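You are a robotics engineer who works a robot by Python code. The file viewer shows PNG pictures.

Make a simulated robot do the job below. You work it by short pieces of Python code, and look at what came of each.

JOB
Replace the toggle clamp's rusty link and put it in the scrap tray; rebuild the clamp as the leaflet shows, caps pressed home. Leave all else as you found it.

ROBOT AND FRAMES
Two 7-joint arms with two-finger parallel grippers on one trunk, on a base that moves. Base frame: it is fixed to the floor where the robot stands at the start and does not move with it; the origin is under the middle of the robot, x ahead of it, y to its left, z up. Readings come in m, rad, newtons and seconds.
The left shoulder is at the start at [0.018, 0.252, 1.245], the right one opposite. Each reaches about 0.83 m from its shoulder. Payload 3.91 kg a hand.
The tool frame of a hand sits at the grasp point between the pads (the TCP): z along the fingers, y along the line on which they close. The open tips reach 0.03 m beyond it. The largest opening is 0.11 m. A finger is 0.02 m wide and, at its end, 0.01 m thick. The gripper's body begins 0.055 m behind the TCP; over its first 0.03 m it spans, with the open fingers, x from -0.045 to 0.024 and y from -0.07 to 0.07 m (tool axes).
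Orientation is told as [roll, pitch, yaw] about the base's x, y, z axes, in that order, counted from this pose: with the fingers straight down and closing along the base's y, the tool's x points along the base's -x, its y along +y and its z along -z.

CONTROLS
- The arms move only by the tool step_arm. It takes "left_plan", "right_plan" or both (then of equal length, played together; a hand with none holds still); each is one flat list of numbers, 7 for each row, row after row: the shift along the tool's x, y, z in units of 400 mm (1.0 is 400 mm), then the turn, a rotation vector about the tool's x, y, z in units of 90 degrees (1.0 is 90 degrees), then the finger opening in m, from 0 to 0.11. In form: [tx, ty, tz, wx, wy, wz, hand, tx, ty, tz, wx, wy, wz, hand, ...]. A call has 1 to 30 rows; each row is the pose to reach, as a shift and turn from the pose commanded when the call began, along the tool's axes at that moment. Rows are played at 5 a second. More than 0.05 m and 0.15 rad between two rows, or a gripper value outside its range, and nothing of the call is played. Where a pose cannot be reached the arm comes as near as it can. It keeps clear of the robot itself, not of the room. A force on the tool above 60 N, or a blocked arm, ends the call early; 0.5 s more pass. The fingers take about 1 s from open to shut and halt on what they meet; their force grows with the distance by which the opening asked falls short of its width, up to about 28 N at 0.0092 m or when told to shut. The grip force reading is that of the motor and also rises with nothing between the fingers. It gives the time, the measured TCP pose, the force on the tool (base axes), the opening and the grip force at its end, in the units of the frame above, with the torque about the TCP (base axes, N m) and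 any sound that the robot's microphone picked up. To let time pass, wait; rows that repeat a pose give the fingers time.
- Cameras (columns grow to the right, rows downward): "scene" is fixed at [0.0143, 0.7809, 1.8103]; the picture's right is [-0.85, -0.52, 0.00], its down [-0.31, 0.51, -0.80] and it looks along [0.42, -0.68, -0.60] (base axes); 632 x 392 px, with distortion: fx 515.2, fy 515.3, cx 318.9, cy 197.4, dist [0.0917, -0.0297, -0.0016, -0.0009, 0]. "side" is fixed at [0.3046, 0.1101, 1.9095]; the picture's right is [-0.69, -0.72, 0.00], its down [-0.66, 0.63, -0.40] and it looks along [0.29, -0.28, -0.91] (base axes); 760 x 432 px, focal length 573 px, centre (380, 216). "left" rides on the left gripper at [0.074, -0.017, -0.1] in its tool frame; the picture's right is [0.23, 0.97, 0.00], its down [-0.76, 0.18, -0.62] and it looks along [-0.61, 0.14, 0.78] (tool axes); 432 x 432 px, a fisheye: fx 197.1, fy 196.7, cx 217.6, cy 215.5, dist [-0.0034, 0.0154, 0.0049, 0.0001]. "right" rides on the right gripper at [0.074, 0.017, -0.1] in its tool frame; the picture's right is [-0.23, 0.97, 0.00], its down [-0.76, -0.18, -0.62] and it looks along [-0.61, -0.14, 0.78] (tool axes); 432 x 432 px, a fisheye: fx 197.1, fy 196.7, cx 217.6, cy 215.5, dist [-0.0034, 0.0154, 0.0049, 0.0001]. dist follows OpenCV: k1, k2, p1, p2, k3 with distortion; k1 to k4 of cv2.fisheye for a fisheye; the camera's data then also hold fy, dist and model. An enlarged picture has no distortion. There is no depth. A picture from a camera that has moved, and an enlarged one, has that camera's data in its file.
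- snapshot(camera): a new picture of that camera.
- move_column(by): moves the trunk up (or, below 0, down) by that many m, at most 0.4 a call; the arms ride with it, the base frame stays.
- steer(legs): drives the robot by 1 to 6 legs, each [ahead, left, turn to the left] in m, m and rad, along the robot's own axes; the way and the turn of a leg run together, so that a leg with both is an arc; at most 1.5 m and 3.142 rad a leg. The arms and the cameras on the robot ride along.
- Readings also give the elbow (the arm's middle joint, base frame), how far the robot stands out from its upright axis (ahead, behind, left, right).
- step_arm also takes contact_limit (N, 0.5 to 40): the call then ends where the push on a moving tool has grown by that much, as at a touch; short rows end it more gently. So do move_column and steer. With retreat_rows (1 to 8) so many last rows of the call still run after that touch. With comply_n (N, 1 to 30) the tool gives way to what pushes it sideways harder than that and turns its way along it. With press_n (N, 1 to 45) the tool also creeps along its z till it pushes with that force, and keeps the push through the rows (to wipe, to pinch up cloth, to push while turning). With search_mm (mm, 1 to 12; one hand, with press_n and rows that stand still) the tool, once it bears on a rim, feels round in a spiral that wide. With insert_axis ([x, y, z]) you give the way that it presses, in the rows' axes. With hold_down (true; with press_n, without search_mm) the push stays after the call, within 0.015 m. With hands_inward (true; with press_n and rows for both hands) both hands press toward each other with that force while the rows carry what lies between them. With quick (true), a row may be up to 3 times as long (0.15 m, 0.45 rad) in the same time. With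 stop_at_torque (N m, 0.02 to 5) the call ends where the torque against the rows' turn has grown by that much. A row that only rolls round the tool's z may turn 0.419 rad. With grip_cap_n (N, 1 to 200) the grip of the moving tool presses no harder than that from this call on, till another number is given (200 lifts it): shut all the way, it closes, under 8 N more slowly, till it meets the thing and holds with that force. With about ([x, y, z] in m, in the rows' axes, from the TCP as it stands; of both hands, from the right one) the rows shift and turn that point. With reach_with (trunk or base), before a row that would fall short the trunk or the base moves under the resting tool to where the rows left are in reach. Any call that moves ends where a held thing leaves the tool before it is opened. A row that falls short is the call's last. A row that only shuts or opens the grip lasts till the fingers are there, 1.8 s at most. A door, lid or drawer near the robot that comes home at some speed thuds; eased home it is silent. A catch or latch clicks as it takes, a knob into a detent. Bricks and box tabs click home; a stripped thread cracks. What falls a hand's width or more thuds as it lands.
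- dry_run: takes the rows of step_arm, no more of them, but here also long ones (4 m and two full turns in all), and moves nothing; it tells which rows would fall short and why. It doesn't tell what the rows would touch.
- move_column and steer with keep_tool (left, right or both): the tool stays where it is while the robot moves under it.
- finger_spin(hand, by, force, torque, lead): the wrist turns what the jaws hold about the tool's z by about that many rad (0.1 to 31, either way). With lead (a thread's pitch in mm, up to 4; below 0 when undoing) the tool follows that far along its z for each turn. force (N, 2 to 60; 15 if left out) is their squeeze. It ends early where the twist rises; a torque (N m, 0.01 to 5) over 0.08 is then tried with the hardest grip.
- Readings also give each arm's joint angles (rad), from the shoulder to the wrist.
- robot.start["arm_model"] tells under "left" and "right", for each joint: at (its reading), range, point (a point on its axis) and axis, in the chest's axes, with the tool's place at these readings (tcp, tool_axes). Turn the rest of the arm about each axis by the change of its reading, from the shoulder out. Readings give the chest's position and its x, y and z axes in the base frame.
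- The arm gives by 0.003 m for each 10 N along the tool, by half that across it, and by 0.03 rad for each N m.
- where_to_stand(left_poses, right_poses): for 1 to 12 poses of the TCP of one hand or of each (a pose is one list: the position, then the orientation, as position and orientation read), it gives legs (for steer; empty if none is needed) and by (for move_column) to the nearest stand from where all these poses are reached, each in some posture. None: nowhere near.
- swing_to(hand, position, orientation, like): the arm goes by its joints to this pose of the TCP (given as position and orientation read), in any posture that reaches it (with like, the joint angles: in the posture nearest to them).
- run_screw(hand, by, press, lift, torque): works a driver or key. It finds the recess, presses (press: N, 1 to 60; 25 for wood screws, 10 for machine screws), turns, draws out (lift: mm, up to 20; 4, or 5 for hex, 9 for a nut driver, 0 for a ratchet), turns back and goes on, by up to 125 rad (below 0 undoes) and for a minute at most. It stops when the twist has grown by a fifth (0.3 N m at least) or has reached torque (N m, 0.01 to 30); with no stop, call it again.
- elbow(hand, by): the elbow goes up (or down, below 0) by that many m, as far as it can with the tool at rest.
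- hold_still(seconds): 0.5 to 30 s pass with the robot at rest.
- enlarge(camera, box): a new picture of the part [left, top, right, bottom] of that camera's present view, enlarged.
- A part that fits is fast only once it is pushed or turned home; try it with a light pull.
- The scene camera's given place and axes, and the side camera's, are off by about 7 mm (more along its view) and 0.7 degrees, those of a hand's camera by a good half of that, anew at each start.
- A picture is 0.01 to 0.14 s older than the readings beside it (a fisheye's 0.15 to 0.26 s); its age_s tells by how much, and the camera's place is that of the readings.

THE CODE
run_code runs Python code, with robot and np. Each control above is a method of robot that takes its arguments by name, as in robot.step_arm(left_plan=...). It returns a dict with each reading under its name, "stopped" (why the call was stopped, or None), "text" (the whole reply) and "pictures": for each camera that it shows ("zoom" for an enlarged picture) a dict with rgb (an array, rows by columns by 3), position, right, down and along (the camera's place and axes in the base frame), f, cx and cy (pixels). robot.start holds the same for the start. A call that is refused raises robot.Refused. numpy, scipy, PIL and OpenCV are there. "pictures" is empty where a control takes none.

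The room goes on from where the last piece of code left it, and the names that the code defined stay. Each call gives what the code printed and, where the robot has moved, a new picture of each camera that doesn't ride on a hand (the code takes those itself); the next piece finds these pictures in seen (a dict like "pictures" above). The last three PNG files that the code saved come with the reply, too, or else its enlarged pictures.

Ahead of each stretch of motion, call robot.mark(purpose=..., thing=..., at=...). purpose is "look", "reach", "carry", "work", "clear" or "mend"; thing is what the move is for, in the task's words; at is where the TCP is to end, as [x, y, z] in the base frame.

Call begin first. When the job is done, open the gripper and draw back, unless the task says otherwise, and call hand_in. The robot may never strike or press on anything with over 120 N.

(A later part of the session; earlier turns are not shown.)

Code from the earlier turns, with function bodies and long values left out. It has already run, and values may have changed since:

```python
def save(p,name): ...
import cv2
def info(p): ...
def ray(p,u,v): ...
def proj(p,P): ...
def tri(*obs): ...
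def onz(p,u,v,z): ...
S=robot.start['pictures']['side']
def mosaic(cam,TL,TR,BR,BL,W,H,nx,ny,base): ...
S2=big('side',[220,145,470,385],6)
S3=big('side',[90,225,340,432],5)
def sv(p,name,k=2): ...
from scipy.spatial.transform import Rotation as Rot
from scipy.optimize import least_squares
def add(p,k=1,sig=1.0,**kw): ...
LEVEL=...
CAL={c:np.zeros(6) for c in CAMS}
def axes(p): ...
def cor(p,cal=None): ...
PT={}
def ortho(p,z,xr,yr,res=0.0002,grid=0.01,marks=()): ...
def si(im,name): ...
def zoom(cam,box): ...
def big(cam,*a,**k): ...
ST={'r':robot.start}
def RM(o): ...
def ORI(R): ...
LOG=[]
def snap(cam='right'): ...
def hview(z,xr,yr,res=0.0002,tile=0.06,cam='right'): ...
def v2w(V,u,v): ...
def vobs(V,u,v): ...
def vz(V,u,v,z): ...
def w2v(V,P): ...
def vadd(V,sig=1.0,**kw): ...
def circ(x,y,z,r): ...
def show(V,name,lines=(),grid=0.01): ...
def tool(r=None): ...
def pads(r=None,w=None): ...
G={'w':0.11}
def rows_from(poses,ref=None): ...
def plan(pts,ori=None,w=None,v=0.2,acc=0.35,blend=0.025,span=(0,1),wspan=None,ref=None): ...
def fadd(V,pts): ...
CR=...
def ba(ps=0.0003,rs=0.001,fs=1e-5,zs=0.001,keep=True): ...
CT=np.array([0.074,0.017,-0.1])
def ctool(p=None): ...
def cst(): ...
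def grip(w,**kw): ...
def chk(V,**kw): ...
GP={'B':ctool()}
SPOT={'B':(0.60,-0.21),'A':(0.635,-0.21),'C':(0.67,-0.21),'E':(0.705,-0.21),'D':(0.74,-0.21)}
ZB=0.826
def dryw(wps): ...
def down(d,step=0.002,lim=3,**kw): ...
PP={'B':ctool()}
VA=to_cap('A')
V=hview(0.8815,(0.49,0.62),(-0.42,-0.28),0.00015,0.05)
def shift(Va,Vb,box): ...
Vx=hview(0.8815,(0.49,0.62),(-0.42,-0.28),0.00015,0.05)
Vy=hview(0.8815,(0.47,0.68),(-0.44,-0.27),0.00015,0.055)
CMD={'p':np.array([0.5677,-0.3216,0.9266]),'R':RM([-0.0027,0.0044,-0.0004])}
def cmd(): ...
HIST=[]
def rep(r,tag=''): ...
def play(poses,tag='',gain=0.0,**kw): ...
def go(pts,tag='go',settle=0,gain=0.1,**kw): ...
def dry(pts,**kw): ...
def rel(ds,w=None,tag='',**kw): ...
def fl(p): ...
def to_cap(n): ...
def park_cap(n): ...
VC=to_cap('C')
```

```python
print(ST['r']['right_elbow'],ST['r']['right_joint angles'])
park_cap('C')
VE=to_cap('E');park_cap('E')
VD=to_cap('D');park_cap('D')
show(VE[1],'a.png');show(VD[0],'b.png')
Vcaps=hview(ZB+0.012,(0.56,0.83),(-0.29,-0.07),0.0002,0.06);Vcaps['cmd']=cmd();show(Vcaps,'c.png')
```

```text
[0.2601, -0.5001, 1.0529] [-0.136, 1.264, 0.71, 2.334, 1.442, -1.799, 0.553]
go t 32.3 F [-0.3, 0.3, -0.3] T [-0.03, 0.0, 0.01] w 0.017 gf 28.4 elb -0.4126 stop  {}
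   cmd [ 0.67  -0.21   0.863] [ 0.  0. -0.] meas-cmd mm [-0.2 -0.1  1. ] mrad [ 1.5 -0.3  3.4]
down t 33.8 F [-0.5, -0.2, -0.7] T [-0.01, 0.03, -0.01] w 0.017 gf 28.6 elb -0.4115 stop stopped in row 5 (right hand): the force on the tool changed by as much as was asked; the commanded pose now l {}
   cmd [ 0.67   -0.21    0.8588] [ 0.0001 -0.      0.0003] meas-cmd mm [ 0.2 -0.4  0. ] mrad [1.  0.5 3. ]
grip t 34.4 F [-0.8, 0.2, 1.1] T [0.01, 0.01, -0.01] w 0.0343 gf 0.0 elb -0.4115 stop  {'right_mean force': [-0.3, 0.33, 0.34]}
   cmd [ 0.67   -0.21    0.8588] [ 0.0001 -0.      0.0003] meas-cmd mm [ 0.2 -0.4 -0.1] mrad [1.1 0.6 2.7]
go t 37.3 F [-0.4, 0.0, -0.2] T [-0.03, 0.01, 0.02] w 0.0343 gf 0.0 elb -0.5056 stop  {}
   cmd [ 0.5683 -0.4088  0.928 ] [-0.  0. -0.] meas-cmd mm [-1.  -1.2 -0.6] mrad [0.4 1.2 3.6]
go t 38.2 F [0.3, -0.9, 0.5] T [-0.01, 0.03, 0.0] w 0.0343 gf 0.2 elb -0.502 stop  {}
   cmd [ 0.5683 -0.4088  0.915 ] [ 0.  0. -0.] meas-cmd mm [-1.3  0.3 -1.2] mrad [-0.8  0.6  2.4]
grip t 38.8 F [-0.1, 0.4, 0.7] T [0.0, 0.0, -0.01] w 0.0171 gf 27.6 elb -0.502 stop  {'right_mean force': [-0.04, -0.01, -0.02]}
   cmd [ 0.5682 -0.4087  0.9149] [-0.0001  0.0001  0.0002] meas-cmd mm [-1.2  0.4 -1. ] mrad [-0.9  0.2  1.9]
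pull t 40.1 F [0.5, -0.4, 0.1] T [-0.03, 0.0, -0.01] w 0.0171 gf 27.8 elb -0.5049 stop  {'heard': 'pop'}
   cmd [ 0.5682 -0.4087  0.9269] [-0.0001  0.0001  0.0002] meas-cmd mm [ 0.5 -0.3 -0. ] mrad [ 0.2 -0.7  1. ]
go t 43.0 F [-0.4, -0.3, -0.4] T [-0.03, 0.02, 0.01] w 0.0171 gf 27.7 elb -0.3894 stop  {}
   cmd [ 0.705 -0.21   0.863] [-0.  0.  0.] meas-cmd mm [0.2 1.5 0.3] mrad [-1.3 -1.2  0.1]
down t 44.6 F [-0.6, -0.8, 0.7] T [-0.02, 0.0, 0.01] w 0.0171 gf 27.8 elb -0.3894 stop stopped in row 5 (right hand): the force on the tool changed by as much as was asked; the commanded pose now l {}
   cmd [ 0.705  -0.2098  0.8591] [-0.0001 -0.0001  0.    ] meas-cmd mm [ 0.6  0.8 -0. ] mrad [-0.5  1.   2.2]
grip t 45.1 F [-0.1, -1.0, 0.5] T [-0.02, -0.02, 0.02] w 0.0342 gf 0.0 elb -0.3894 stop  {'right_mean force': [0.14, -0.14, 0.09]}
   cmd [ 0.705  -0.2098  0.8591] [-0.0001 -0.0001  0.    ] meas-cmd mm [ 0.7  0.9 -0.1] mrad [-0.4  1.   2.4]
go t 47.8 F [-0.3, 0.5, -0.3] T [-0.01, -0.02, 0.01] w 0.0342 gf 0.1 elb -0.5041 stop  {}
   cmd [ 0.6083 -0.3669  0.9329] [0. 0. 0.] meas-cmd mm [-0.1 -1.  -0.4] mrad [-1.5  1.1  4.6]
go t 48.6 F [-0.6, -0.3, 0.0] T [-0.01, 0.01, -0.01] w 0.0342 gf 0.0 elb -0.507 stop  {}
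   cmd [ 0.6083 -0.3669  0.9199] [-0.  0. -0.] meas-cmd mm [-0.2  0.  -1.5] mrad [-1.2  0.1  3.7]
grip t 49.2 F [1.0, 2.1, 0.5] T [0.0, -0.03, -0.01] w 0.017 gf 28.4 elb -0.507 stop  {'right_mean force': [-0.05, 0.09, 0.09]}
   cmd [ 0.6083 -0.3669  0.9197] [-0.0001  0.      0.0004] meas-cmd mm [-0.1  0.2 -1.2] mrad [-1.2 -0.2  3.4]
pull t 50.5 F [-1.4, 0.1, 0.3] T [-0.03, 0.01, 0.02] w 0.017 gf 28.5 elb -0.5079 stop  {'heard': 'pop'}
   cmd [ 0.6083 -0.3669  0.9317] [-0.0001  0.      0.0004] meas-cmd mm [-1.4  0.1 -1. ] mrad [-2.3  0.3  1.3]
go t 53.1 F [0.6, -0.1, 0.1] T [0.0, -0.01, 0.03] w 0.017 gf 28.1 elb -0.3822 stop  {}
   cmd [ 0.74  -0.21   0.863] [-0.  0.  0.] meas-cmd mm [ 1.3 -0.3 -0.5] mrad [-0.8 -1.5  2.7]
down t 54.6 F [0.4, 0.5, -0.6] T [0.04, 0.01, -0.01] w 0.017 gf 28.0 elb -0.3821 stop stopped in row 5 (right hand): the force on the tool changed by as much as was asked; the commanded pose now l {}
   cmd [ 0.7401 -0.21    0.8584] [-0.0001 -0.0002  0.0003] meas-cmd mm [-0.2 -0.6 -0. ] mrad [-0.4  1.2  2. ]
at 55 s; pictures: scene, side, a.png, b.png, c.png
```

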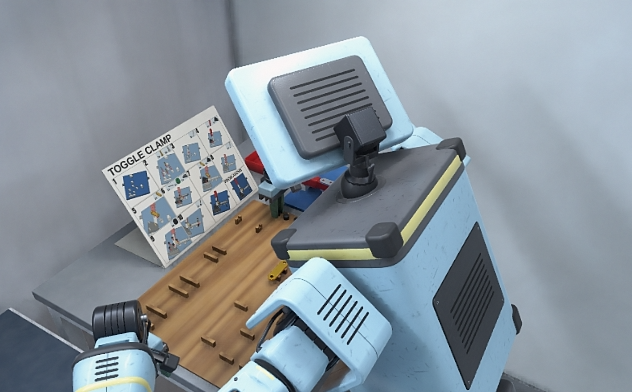

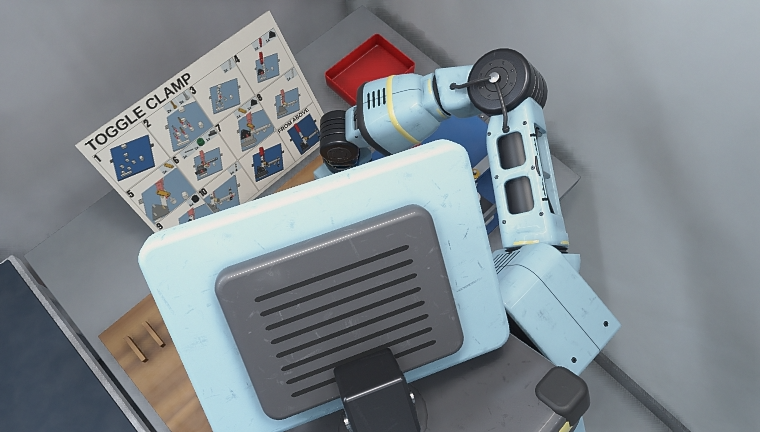

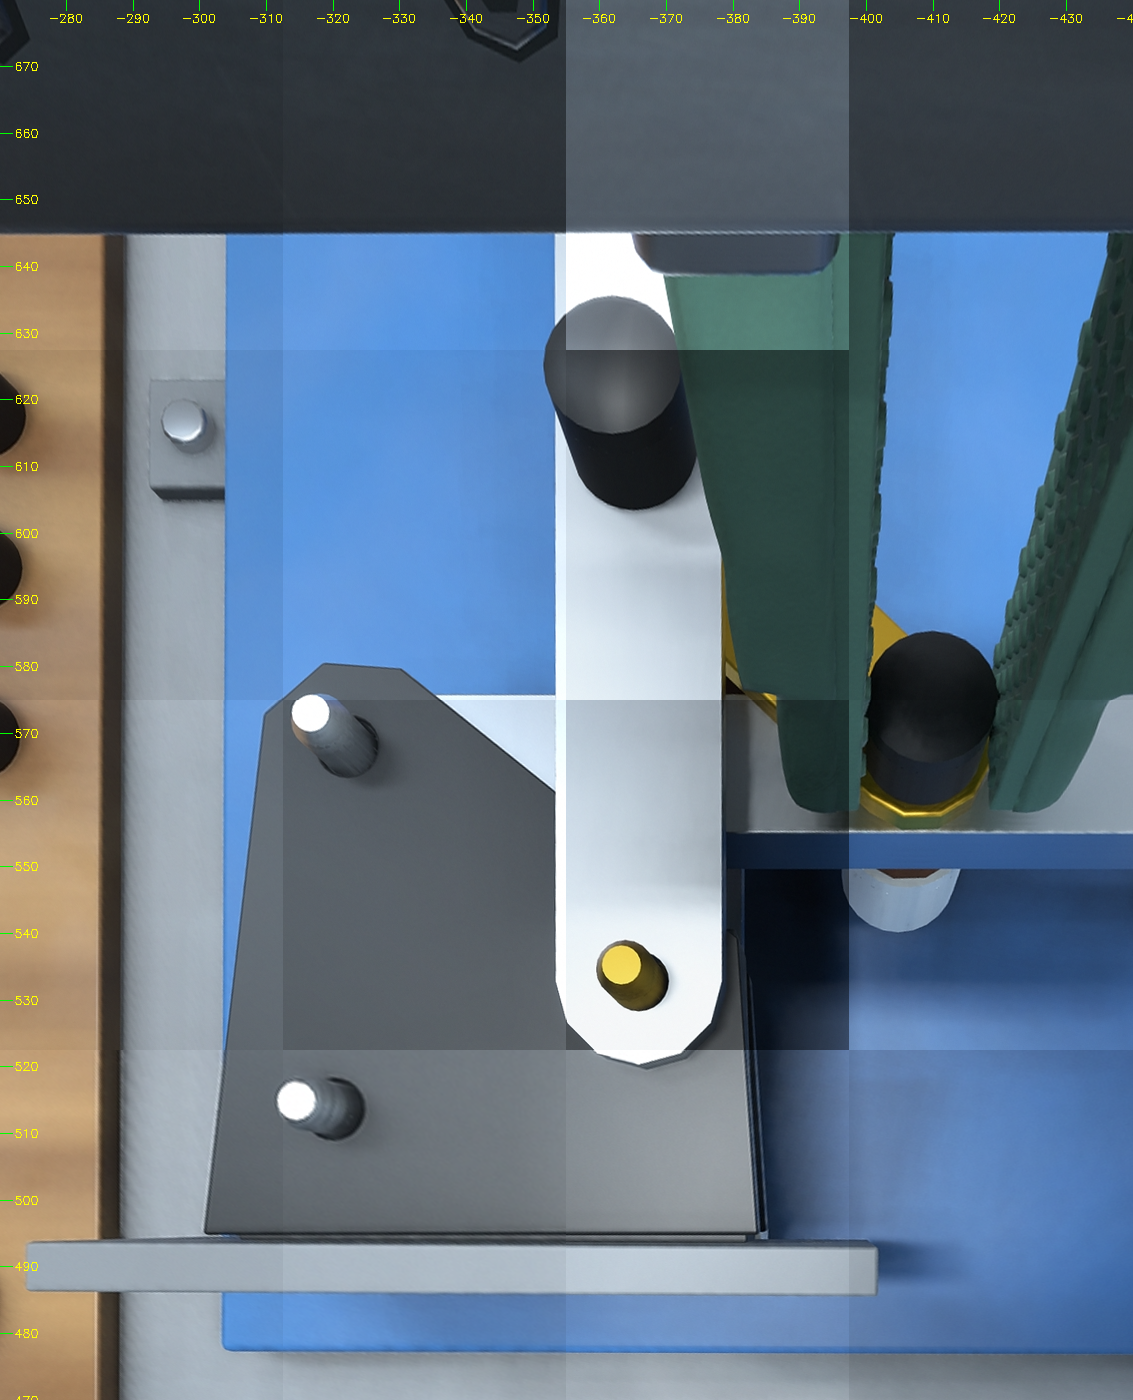

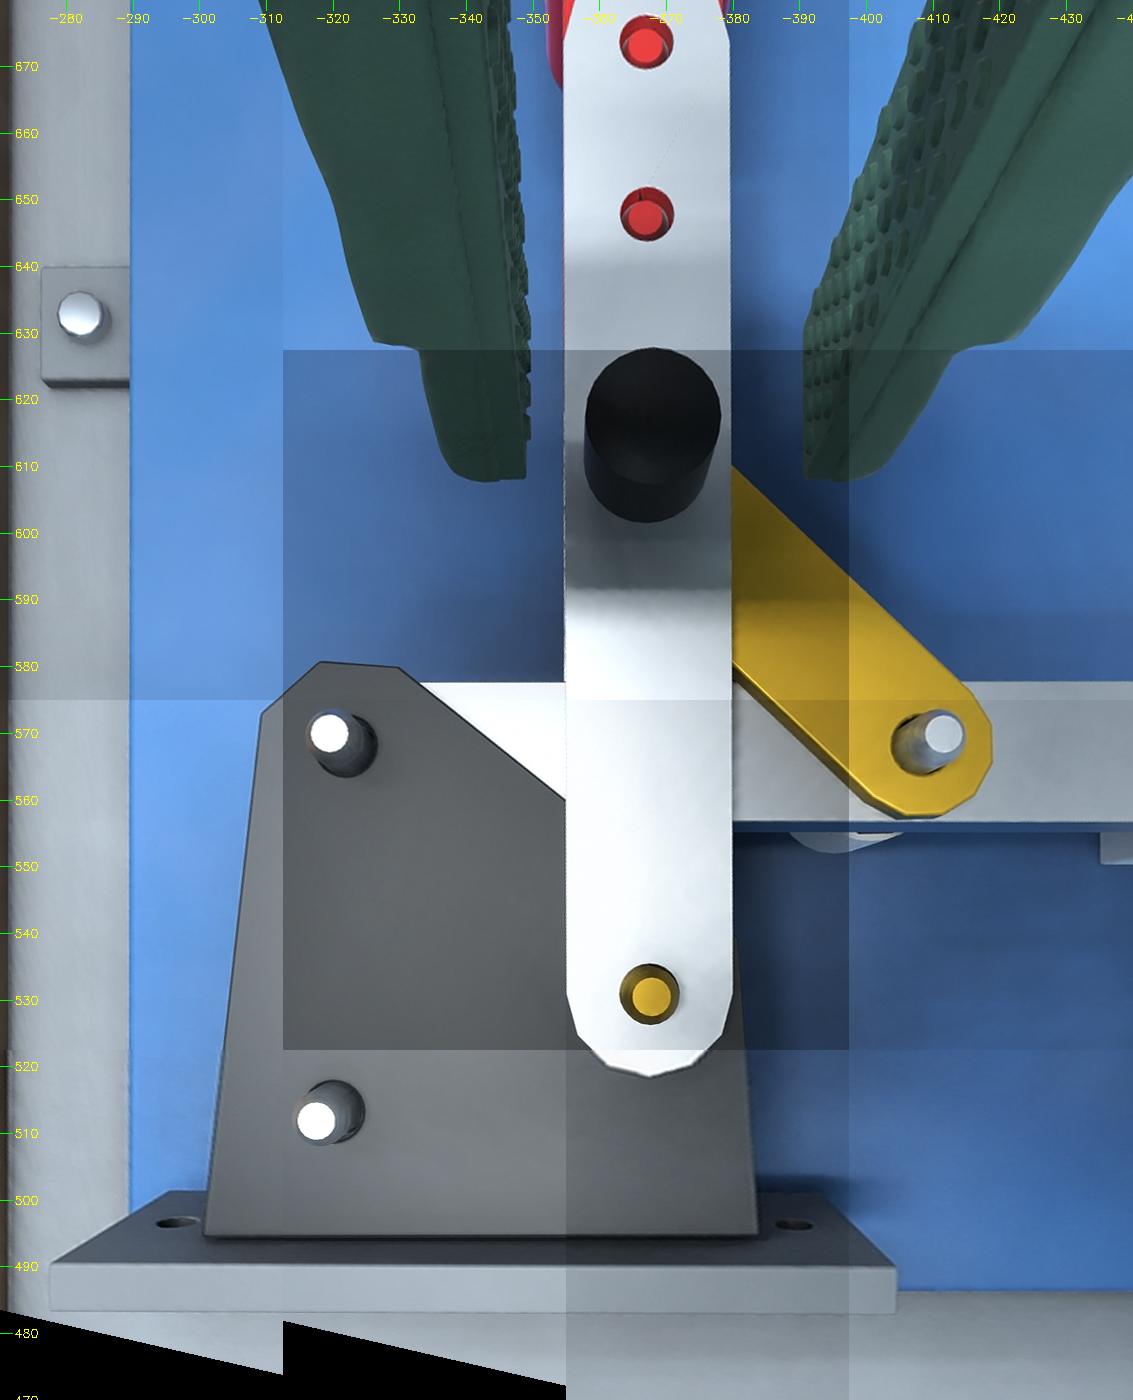

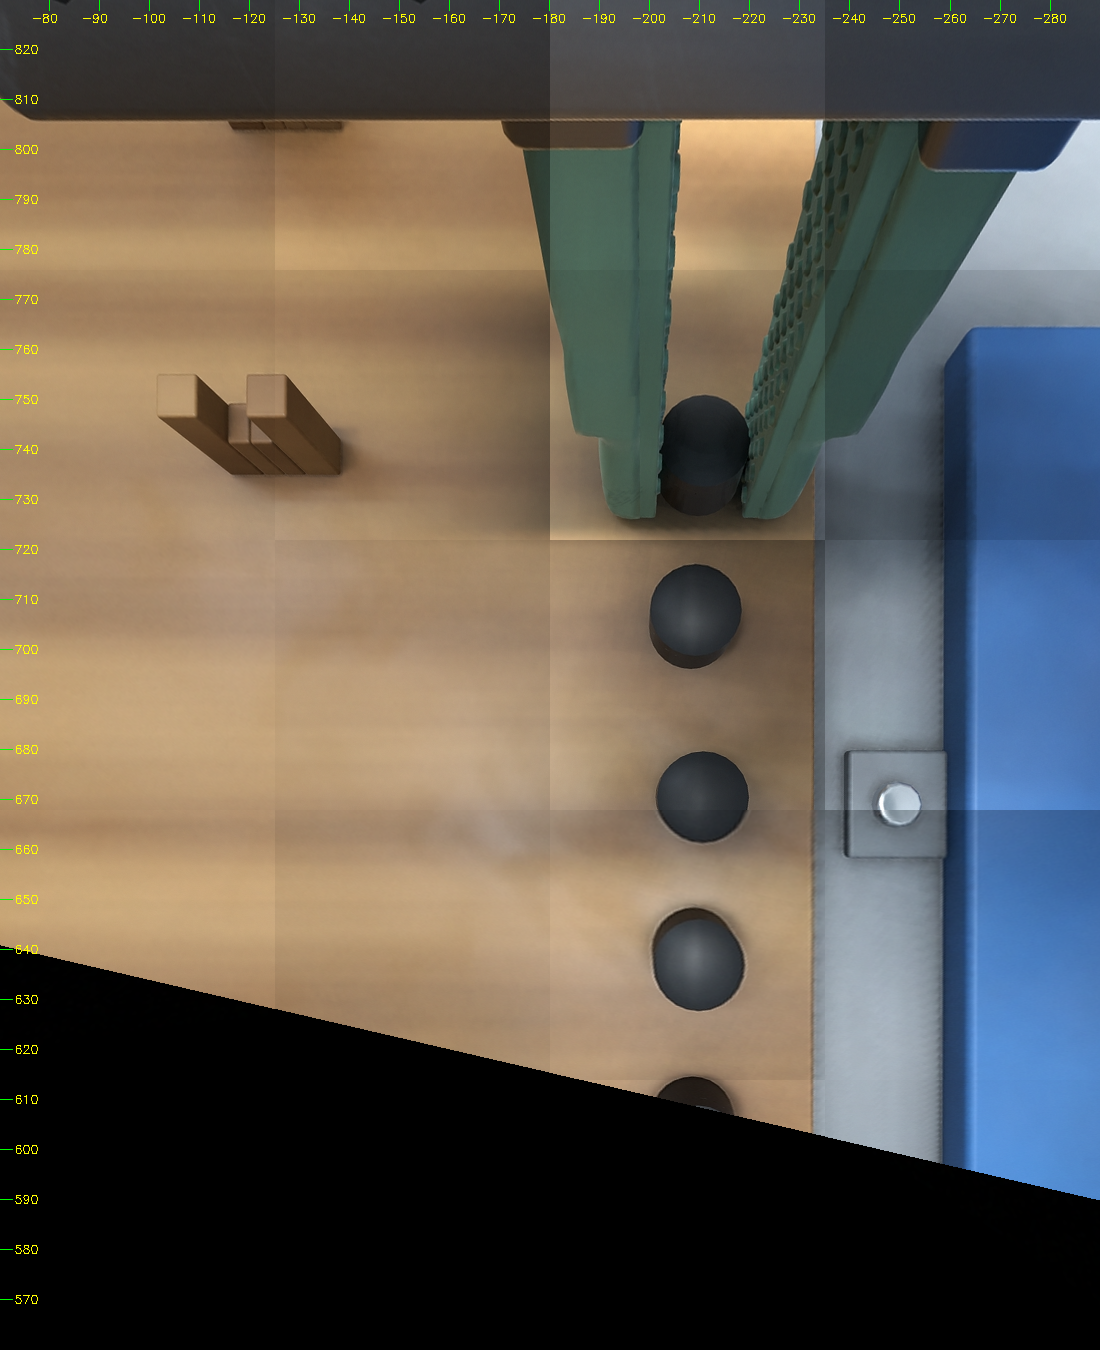

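```python
vadd(VC[0],1.2,bL=(89,463),pB=(322,1093),f1=(893,1237),f2=(893,1283),f3=(56,1234),f4=(56,1280),fh1=(791,1306),fh2=(181,1304),k1=(267,722),cC=(654.5,934))
vadd(VC[1],1.2,bL=(98,478),pA=(331,696),pB=(317,1085),f1=(900,1233),f2=(900,1280),f3=(48,1227),f4=(48,1274),fh1=(793,1305),fh2=(181,1301),k1=(265,713),k2=(324,660),k3=(402,666))
vadd(VE[1],1.2,bL=(183,419),pA=(310,713),pB=(296,1101),pC=(621,964),k1=(264,715),k2=(324,663),k3=(401,669),k0=(205,1232),k5=(757,1233),f1=(878,1247),f2=(877,1295),f3=(26,1242),f4=(26,1290),pNL=(222,1349),cD=(613,364))
vadd(VD[0],1.2,bL=(80,313),pA=(329,733),pB=(316,1120),pC=(651.5,996),k1=(261,714),k2=(320,661),k3=(399,667),k0=(204,1235),k5=(758,1234),f1=(896,1265),f2=(896,1313),f3=(49,1263),f4=(49,1311),h1=(646.5,41),h2=(647,213),cD=(653,415))
vadd(VA,1.2,pB=(335,1096),k0=(199,1226),k5=(757,1228),k1=(259,703),f1=(918,1245),f2=(918,1292),f3=(65,1241),f4=(65,1288),pNL=(55,1346),cE=(991,691),cC=(698,953),cA=(351,691))
LEVEL.append(['k0','k1','k2','k3','k5'])
s=ba(ps=0.001,rs=0.0015)
for k,d in s.dp.items(): print(k[1:],d*1000)
for n in 'pA pB pC cA cB cC cD cE h1 h2 k0 k1 k2 k3 k5 be1 be2 n1 n2 wNR pNL f1 bL'.split(): print(n,PT[n])
CMD['R']=Rot.from_rotvec([-0.0005,0,0.002]).as_matrix()@CMD['R']
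p,_=cmd()
robot.mark(purpose='clear',thing='cap',at=fl([p[0],p[1],0.93]))
grip(0.036)
xs=(PT['pC'][0]+PT['h1'][0])/2;ys=(PT['pC'][1]+PT['h1'][1])/2
robot.mark(purpose='reach',thing='upper handle strap',at=fl([xs,ys,0.912]))
go([[p[0],p[1],0.96],[xs,ys,0.96],[xs,ys,0.926]],ori=[0,0,0],settle=1)
def cview(z=0.8815,xr=(0.48,0.70),yr=(-0.44,-0.27),res=0.00015,name='a.png'):
    V=hview(z,xr,yr,res,0.055);V['cmd']=cmd();show(V,name);return V
Vs0=cview(0.8865)
```

```text
cost 70.6433316438427 rms 0.5340078370696136 []
 fing [-0.3 -0.3 -0.   0.1 -0.   0.3  0.   0.1  0.1 -0.4  0.2  0.4 -0.   0.2] 
 cal [-0.0035  0.0016  0.0067 -0.0009  0.0009 -0.0023] fp [0.0097 0.0008 0.0299] fo [-0.  0. -0. -0.] h2 [ 0.6447 -0.3665  0.8864]
(np.float64(0.2337), np.float64(-0.3746), np.float64(1.2133)) [-0.9986 -0.3984  0.5457 -0.4503 -0.5189  1.303 ]
(np.float64(0.4391), np.float64(-0.2995), np.float64(1.0436)) [ 0.2581  0.0403  0.1806  0.4367 -1.9489  1.2695]
(np.float64(0.4392), np.float64(-0.3023), np.float64(1.0142)) [-0.7961 -0.4393  1.3419  0.2966 -0.1324 -0.4132]
(np.float64(0.4577), np.float64(-0.3508), np.float64(1.0185)) [ 0.3946 -0.0129 -0.126   0.0951  1.1138 -1.8973]
(np.float64(0.4579), np.float64(-0.3503), np.float64(1.0311)) [ 0.1742  1.0267 -1.2679 -0.6352  0.9809 -0.1988]
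(np.float64(0.4585), np.float64(-0.3018), np.float64(1.1129)) [ 0.7753  0.3376 -0.1527 -0.6062  0.7304  0.3191]
(np.float64(0.4932), np.float64(-0.3915), np.float64(1.0134)) [-0.024   0.4422 -0.4827  0.0191  0.4538 -0.6502]
(np.float64(0.4957), np.float64(-0.3062), np.float64(1.0271)) [-0.1783 -0.9803  0.0379  1.1782  0.5821 -0.6899]
(np.float64(0.534), np.float64(-0.3508), np.float64(1.0323)) [ 0.3277  0.1537 -0.0375 -0.3626 -1.0019  0.9464]
pA [ 0.5685 -0.3212  0.8897]
pB [ 0.5136 -0.3196  0.89  ]
pC [ 0.5315 -0.3665  0.8949]
cA [ 0.5689 -0.3216  0.8931]
cB [ 0.5142 -0.3198  0.8923]
cC [ 0.5317 -0.3666  0.8985]
cD [ 0.6086 -0.3663  0.8989]
cE [ 0.5688 -0.4086  0.8935]
h1 [ 0.6698 -0.3664  0.8865]
h2 [ 0.6447 -0.3665  0.8864]
k0 [ 0.4949 -0.3002  0.8811]
k1 [ 0.5732 -0.3088  0.8811]
k2 [ 0.5812 -0.3178  0.8811]
k3 [ 0.5803 -0.3295  0.8811]
k5 [ 0.495  -0.3836  0.8811]
be1 [ 0.5792 -0.5364  0.8764]
be2 [ 0.5579 -0.5364  0.8764]
n1 [ 0.5937 -0.0306  0.847 ]
n2 [0.5939 0.0272 0.847 ]
wNR [ 0.4495 -0.2363  0.8257]
pNL [ 0.4693 -0.2671  0.8319]
f1 [ 0.4932 -0.4015  0.89  ]
bL [ 0.6685 -0.2545  0.8267]
grip t 55.2 F [0.0, -0.3, 0.8] T [0.01, -0.02, 0.06] w 0.0361 gf 0.0 elb -0.3821 stop  {'right_mean force': [-0.43, -0.01, 0.54]}
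   cmd [ 0.7401 -0.21    0.8584] [-0.0006 -0.0001  0.0023] meas-cmd mm [-0.2 -0.7 -0.1] mrad [ 0.2  1.2 -0.2]
go t 57.9 F [-0.4, 0.8, 0.5] T [0.02, 0.0, -0.02] w 0.0361 gf 0.1 elb -0.5076 stop  {}
   cmd [ 0.6007 -0.3665  0.926 ] [-0.  0. -0.] meas-cmd mm [-1.8  0.5 -1.5] mrad [ 2.5 -0.5 -3.5]
at 58 s; pictures: scene, side, a.png
```

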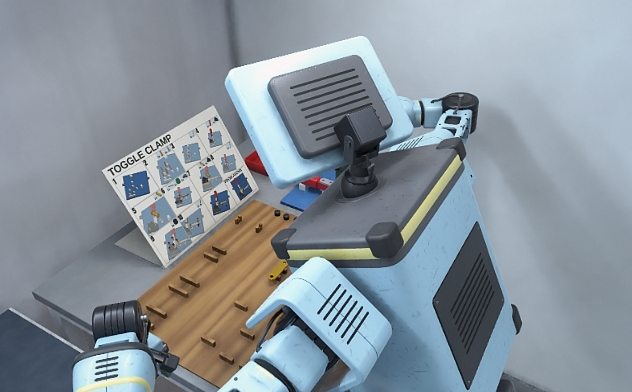

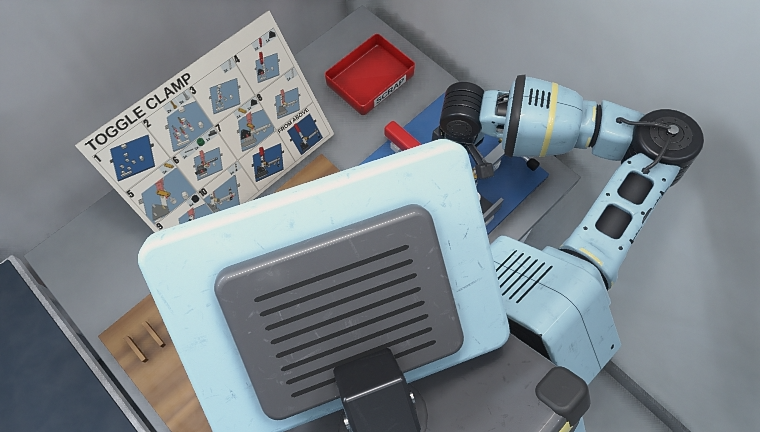

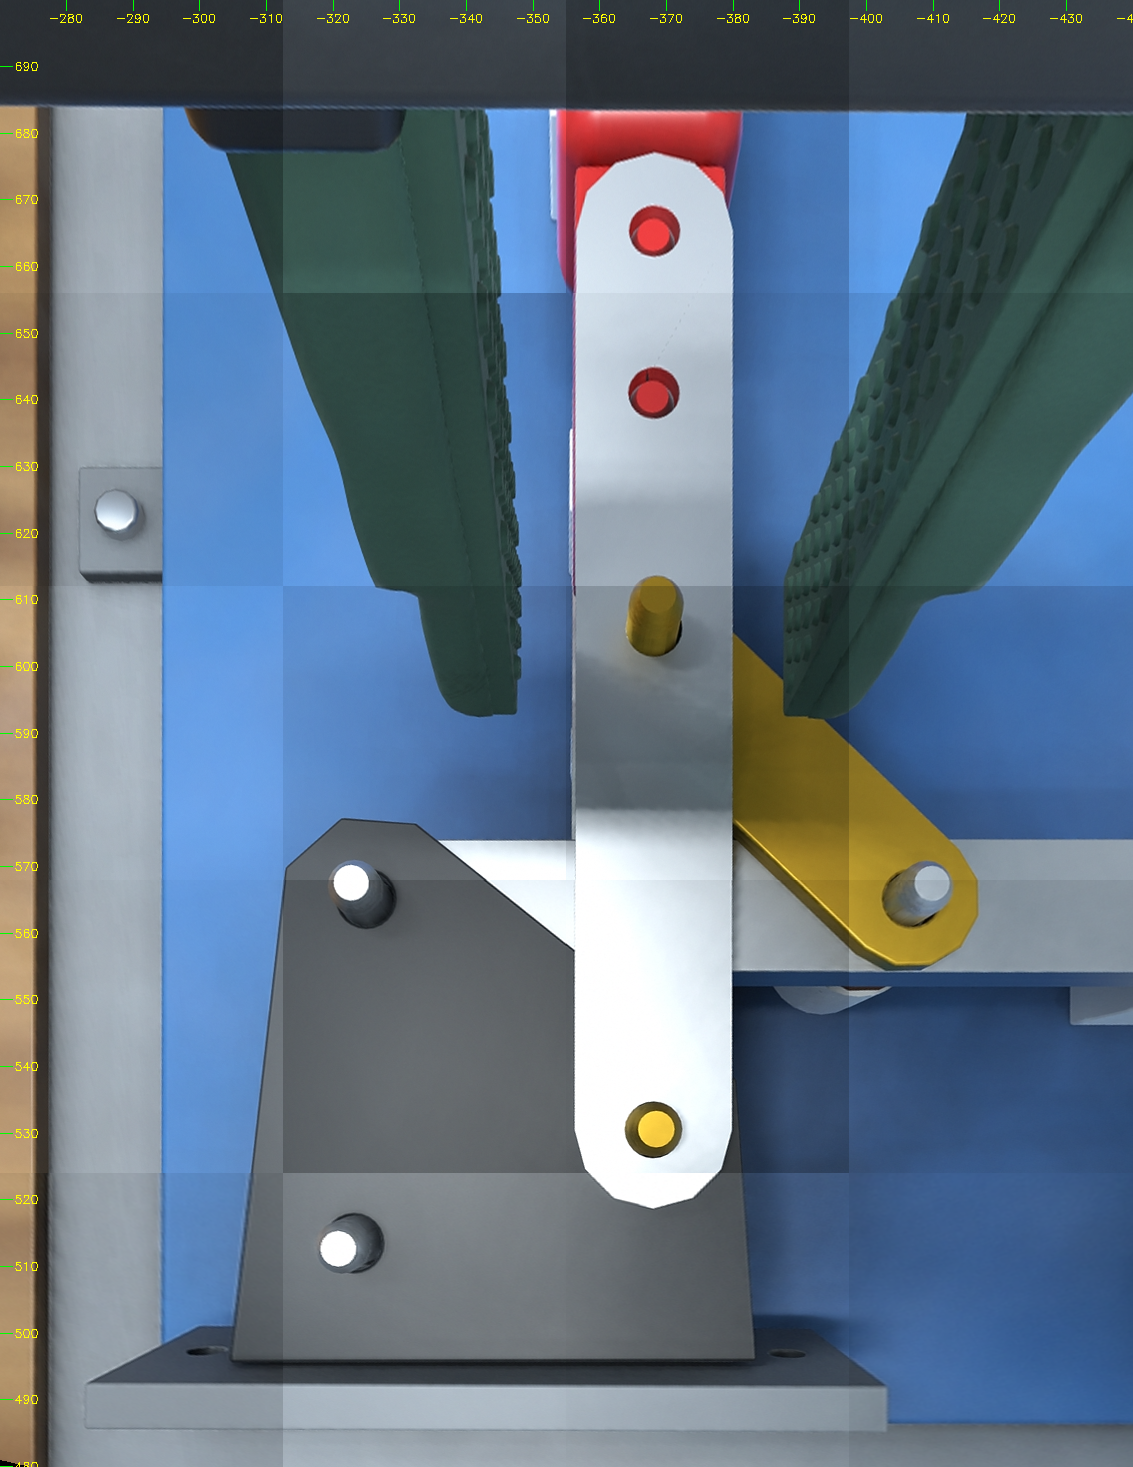

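```python
def t2c(T):
    c=CAL['right'];Q=Rot.from_rotvec(-c[3:]).apply((np.asarray(T,float).reshape(-1,3)-CT)@CR-c[:3]);return Q[:,:2]/Q[:,2:]*1000
def tray(uv):
    c=CAL['right'];d=CR@Rot.from_rotvec(c[3:]).apply([uv[0]/1000,uv[1]/1000,1]);return CT+CR@c[:3],d/np.linalg.norm(d)
def pnp(V,sig=1.2,**kw):
    p0,R0_=ctool(V['pin']);P=np.array([PT[n] for n in kw]);uv=np.array([vobs(V,*a) for a in kw.values()])
    w=1/np.sqrt(1+(uv**2).sum(1)/1e6)[:,None]/sig
    def f(x):
        R=Rot.from_rotvec(x[3:]).as_matrix()@R0_
        return np.r_[((t2c((P-p0-x[:3])@R)-uv)*w).ravel(),x[:3]/0.0015,x[3:]/0.002]
    s=least_squares(f,np.zeros(6),x_scale=0.001)
    p=p0+s.x[:3];R=Rot.from_rotvec(s.x[3:]).as_matrix()@R0_;V['true']=(p,R)
    print('true',p,ORI(R),'true-meas',(s.x*1000).round(1),'true-cmd',((p-V['cmd'][0])*1000).round(1),(Rot.from_matrix(R@V['cmd'][1].T).as_rotvec()*1000).round(1),'res',dict(zip(kw,np.linalg.norm(s.fun[:-6].reshape(-1,2),axis=1).round(1).tolist())))
    return p,R
def tw(V,u,v,z):
    p,R=V['true'];o,d=tray(vobs(V,u,v));o=p+R@o;d=R@d;return o+d*(z-o[2])/d[2]
def tt(V,u,v,zt):
    o,d=tray(vobs(V,u,v));return o+d*(zt-o[2])/d[2]
pnp(VC[0],bL=(89,463),pB=(322,1093),f1=(893,1237),f2=(893,1283),f3=(56,1234),f4=(56,1280),fh1=(791,1306),fh2=(181,1304),k1=(267,722),cC=(654.5,934))
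pnp(VC[1],bL=(98,478),pA=(331,696),pB=(317,1085),f1=(900,1233),f2=(900,1280),f3=(48,1227),f4=(48,1274),k1=(265,713),k2=(324,660),k3=(402,666))
pnp(VE[1],bL=(183,419),pA=(310,713),pB=(296,1101),pC=(621,964),k1=(264,715),k0=(205,1232),k5=(757,1233),f1=(878,1247),pNL=(222,1349),cD=(613,364))
pnp(VD[0],bL=(80,313),pA=(329,733),pB=(316,1120),pC=(651.5,996),k0=(204,1235),k5=(758,1234),f1=(896,1265),f3=(49,1263),h1=(646.5,41),h2=(647,213))
o=dict(bL=(116,511),pA=(351,882),pB=(338,1248.5),pC=(656,1129),k0=(232,1360),k5=(755,1359),k1=(286,868),k2=(342,819),k3=(416,824),f1=(887,1387),f3=(85,1384),h1=(654,230.5),h2=(653.5,392))
pnp(Vs0,**o)
vadd(Vs0,1.2,**o,pE=(932,883));vadd(VD[0],1.2,pE=(943.5,733.5))
print('pD',tw(Vs0,658,594,0.8949),'pE',tw(Vs0,932,883,0.8899),tw(VD[0],943.5,733.5,0.8899))
for n,a in dict(endN=(653,1208),endF=(654,152),l1=(575,1130),r1=(732,1130),l2=(576,231),r2=(733,231)).items(): print(n,tw(Vs0,*a,0.8864))
```

```text
true [ 0.532  -0.3668  0.9328] [ 0.0002 -0.0002  0.0043] true-meas [ 0.1  0.3  1.7  0.6 -0.8  0.9] true-cmd [0.4 0.4 1. ] [ 0.2 -0.3  4. ] res {'bL': 0.6, 'pB': 1.0, 'f1': 0.5, 'f2': 0.0, 'f3': 0.4, 'f4': 0.2, 'fh1': 0.4, 'fh2': 0.1, 'k1': 0.7, 'cC': 1.0}
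true [ 0.5318 -0.3673  0.9186] [-0.0008 -0.      0.0028] true-meas [ 0.   0.5  0.1 -0.5  0.2  2.2] true-cmd [ 0.1 -0.  -0.2] [-0.8 -0.1  2.5] res {'bL': 0.7, 'pA': 0.2, 'pB': 0.7, 'f1': 0.6, 'f2': 0.9, 'f3': 0.9, 'f4': 0.9, 'k1': 0.3, 'k2': 0.4, 'k3': 0.5}
true [ 0.5673 -0.4084  0.914 ] [-0.0011  0.0009  0.0023] true-meas [ 0.   0.   0.6 -0.1  0.6  0.1] true-cmd [-0.9  0.3 -0.9] [-1.   0.8  2. ] res {'bL': 0.4, 'pA': 0.2, 'pB': 0.4, 'pC': 0.2, 'k1': 0.4, 'k0': 0.0, 'k5': 0.4, 'f1': 0.3, 'pNL': 0.3, 'cD': 0.1}
true [ 0.6082 -0.3674  0.9324] [-0.002   0.0009  0.0032] true-meas [ 0.2  0.2  0.2 -0.5 -0.2 -1.4] true-cmd [-0.2 -0.4 -0.4] [-1.8  0.8  2.8] res {'bL': 0.7, 'pA': 0.3, 'pB': 0.7, 'pC': 0.2, 'k0': 1.6, 'k5': 0.7, 'f1': 0.4, 'f3': 1.0, 'h1': 0.4, 'h2': 0.2}
true [ 0.5997 -0.3653  0.9273] [ 0.0021 -0.0011 -0.0015] true-meas [ 1.   1.6  3.  -0.4 -0.6  2. ] true-cmd [-0.8  1.1  1.4] [ 1.9 -1.1 -1.1] res {'bL': 1.2, 'pA': 0.6, 'pB': 0.9, 'pC': 0.7, 'k0': 1.4, 'k5': 0.7, 'k1': 0.3, 'k2': 0.7, 'k3': 0.2, 'f1': 0.6, 'f3': 0.8, 'h1': 1.6, 'h2': 0.9}
pD [ 0.6086 -0.3665  0.8949] pE [ 0.5685 -0.4081  0.8899] [ 0.5684 -0.4082  0.8899]
endN [ 0.5196 -0.3669  0.8864]
endF [ 0.6816 -0.3667  0.8864]
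l1 [ 0.5315 -0.3549  0.8864]
r1 [ 0.5315 -0.379   0.8864]
l2 [ 0.6695 -0.3547  0.8864]
r2 [ 0.6695 -0.3788  0.8864]
at 58 s; pictures: none, as the robot has not moved
```

```python
def descend(dxy,dz_fast,dz_guard,lim=2.5,step=0.001,dyaw=0.0,drot=(0,0),tag='descend',**kw):
    p,R=cmd();R1_=Rot.from_rotvec([drot[0],drot[1],dyaw]).as_matrix()@R
    n1=max(1,int(np.ceil(dz_fast/0.0048)));n2=int(np.ceil(dz_guard/step-1e-6))
    ps=[(p+[dxy[0],dxy[1],-dz_fast*(i+1)/n1],R1_,G['w']) for i in range(n1)]
    ps+=[(p+[dxy[0],dxy[1],-dz_fast-dz_guard*(i+1)/n2],R1_,G['w']) for i in range(n2)]
    return play(ps,tag,contact_limit=lim,**kw)
r=descend((0.0007,-0.0012),0.012,0.005)
print(cmd()[0])
assert cmd()[0][2]<0.9135
rel([[0,0,0.0003]],0.0,'grip')
GP['strap']=cmd()
Vs1=cview(0.8865)
```

```text
descend t 59.8 F [-0.4, 0.4, 0.0] T [0.01, 0.0, -0.01] w 0.0361 gf 0.1 elb -0.5074 stop stopped in row 7 (right hand): the force on the tool changed by as much as was asked; the commanded pose now l {}
   cmd [ 0.6012 -0.3676  0.9117] [ 0.0003 -0.0001 -0.0003] meas-cmd mm [-0.1 -0.5 -0. ] mrad [ 2.3 -3.2 -3.6]
[ 0.6012 -0.3676  0.9117]
grip t 60.4 F [-0.4, 0.6, -0.5] T [0.03, -0.01, 0.01] w 0.0237 gf 28.0 elb -0.5083 stop  {}
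   cmd [ 0.6012 -0.3676  0.912 ] [ 0.0003 -0.0001 -0.0003] meas-cmd mm [-1.6  0.4  0. ] mrad [ 2.1 -1.6 -4. ]
at 60 s; pictures: scene, side, a.png
```

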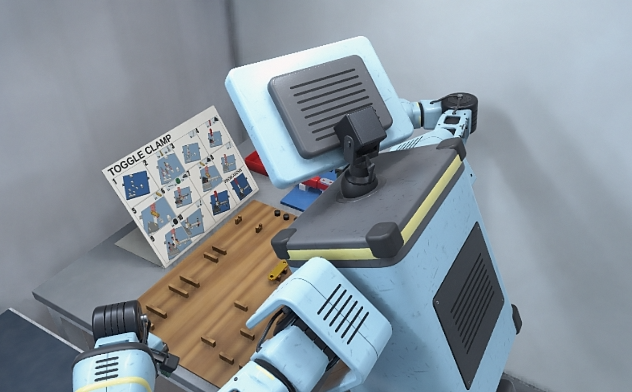

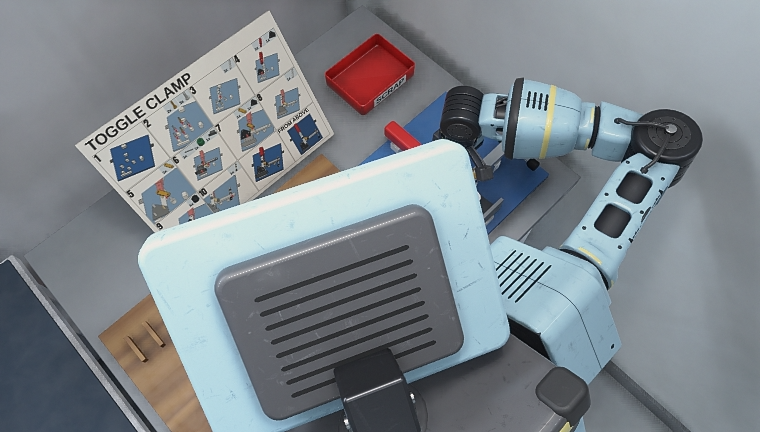

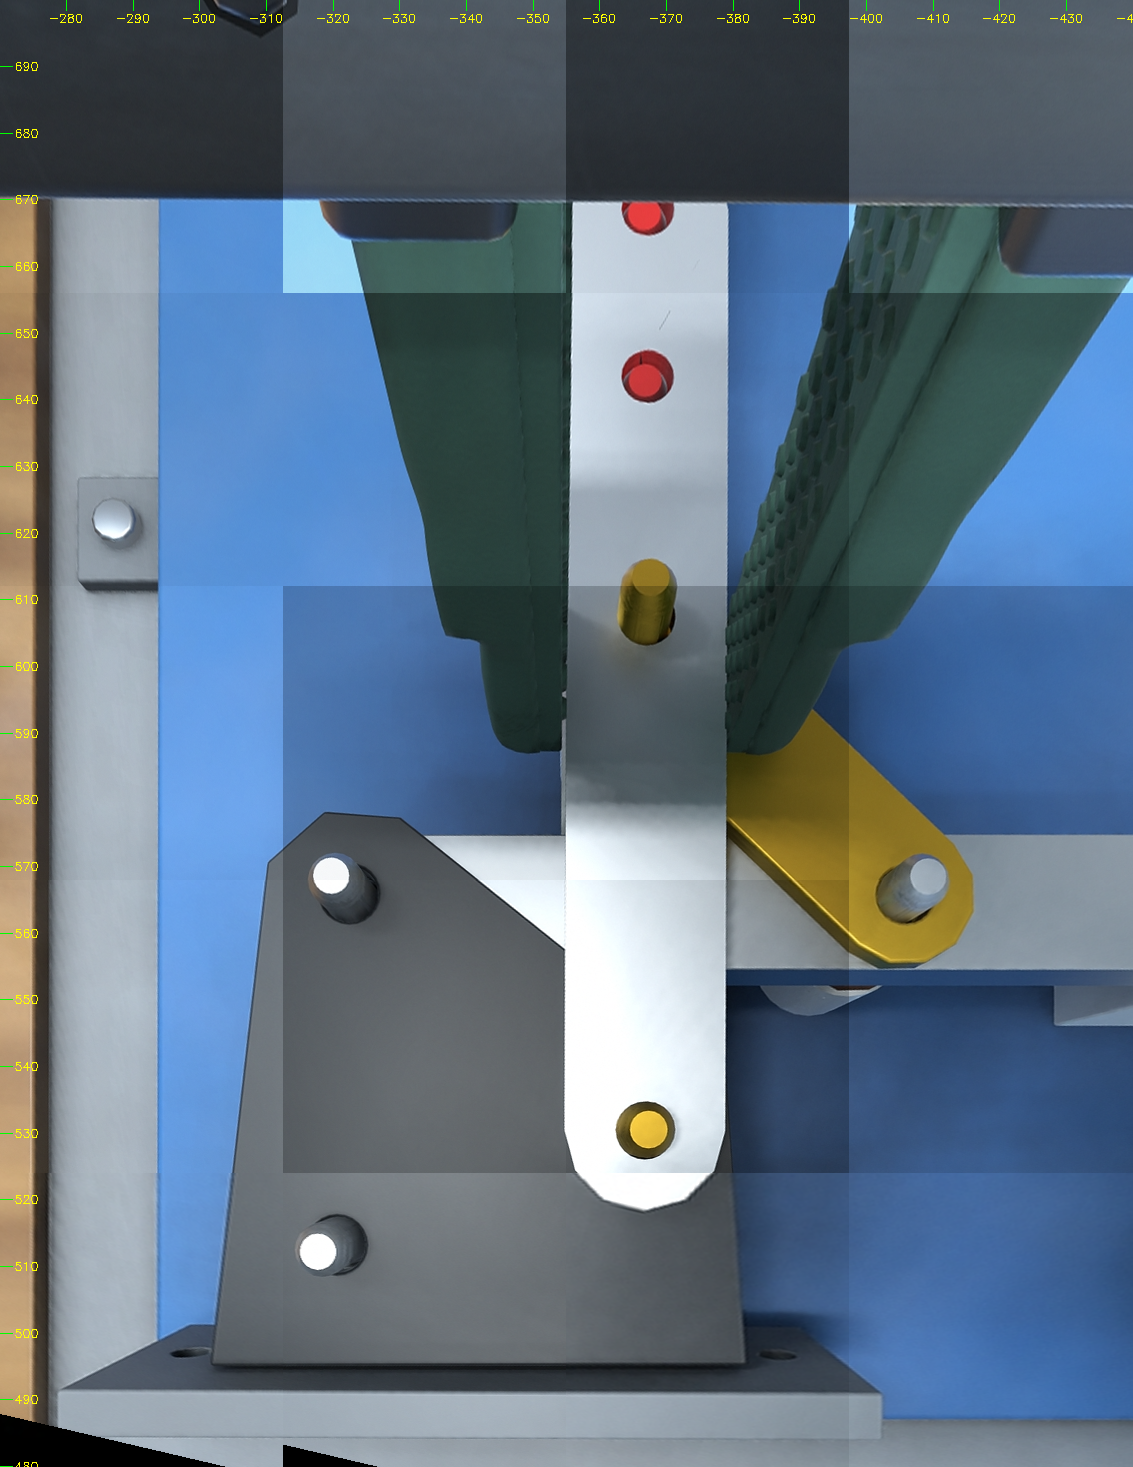

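```python
pnp(Vs1,bL=(113,519),pA=(331,875),pB=(317.5,1251),pC=(648.5,1129),pE=(928.5,877),k0=(213,1363),k5=(745,1363),k1=(268,863),k2=(325,813),k3=(400,818),f1=(882,1393),f3=(59,1389),h2=(647.5,376)) if 'pE' in PT else None
PT['pE']=np.array([0.5685,-0.4082,0.8899]);PT['pD']=np.array([0.6086,-0.3665,0.8949])
pnp(Vs1,bL=(113,519),pA=(331,875),pB=(317.5,1251),pC=(648.5,1129),pE=(928.5,877),k0=(213,1363),k5=(745,1363),k1=(268,863),k2=(325,813),k3=(400,818),f1=(882,1393),f3=(59,1389),h2=(647.5,376))
ZR=0.842
for n,(pp,u,v) in dict(lk1=(S2,841,743),lk2=(S2,907,682),ft1=(S3,739,155),ft2=(S3,808,96),ck1=(S3,564,334),ck2=(S3,479,404),bar1=(S3,833,643),bar2=(S3,573,879),st1=(S3,817,893),tray=(S,370,75)).items(): print(n,onz(cor(pp),u,v,ZR))
def lift(d,step=0.004,lim=8,settle=1):
    n=int(np.ceil(d/step-1e-6));return rel([[0,0,d*(i+1)/n] for i in range(n)]+[[0,0,d]]*settle,tag='lift',contact_limit=lim)
robot.mark(purpose='carry',thing='upper handle strap',at=[0.542,0.235,0.872])
lift(0.015)
Vs2=cview(0.9015)
```

```text
true [ 0.6001 -0.3673  0.9118] [ 0.001  -0.001  -0.0015] true-meas [ 1.  -0.3 -0.1 -1.4  0.6  2.8] true-cmd [-1.1  0.3 -0.2] [ 0.7 -1.  -1.1] res {'bL': 2.3, 'pA': 0.9, 'pB': 2.1, 'pC': 2.9, 'pE': 0.4, 'k0': 1.0, 'k5': 0.1, 'k1': 1.2, 'k2': 1.6, 'k3': 1.4, 'f1': 0.3, 'f3': 2.1, 'h2': 4.3}
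lk1 [ 0.5932 -0.1117  0.842 ]
lk2 [ 0.5934 -0.1417  0.842 ]
ft1 [0.7818 0.043  0.842 ]
ft2 [0.7822 0.0077 0.842 ]
ck1 [0.7714 0.1371 0.842 ]
ck2 [0.7719 0.177  0.842 ]
bar1 [0.6074 0.1376 0.842 ]
bar2 [0.6075 0.2568 0.842 ]
st1 [0.543  0.1975 0.842 ]
tray [ 0.9162 -0.4485  0.842 ]
lift t 61.7 F [0.8, 0.1, -1.0] T [-0.06, 0.02, -0.01] w 0.0236 gf 27.8 elb -0.5097 stop  {}
   cmd [ 0.6012 -0.3676  0.927 ] [ 0.0003 -0.0001 -0.0003] meas-cmd mm [-1.5 -0.6 -0.8] mrad [-0.2 -1.1 -1.4]
at 62 s; pictures: scene, side, a.png
```

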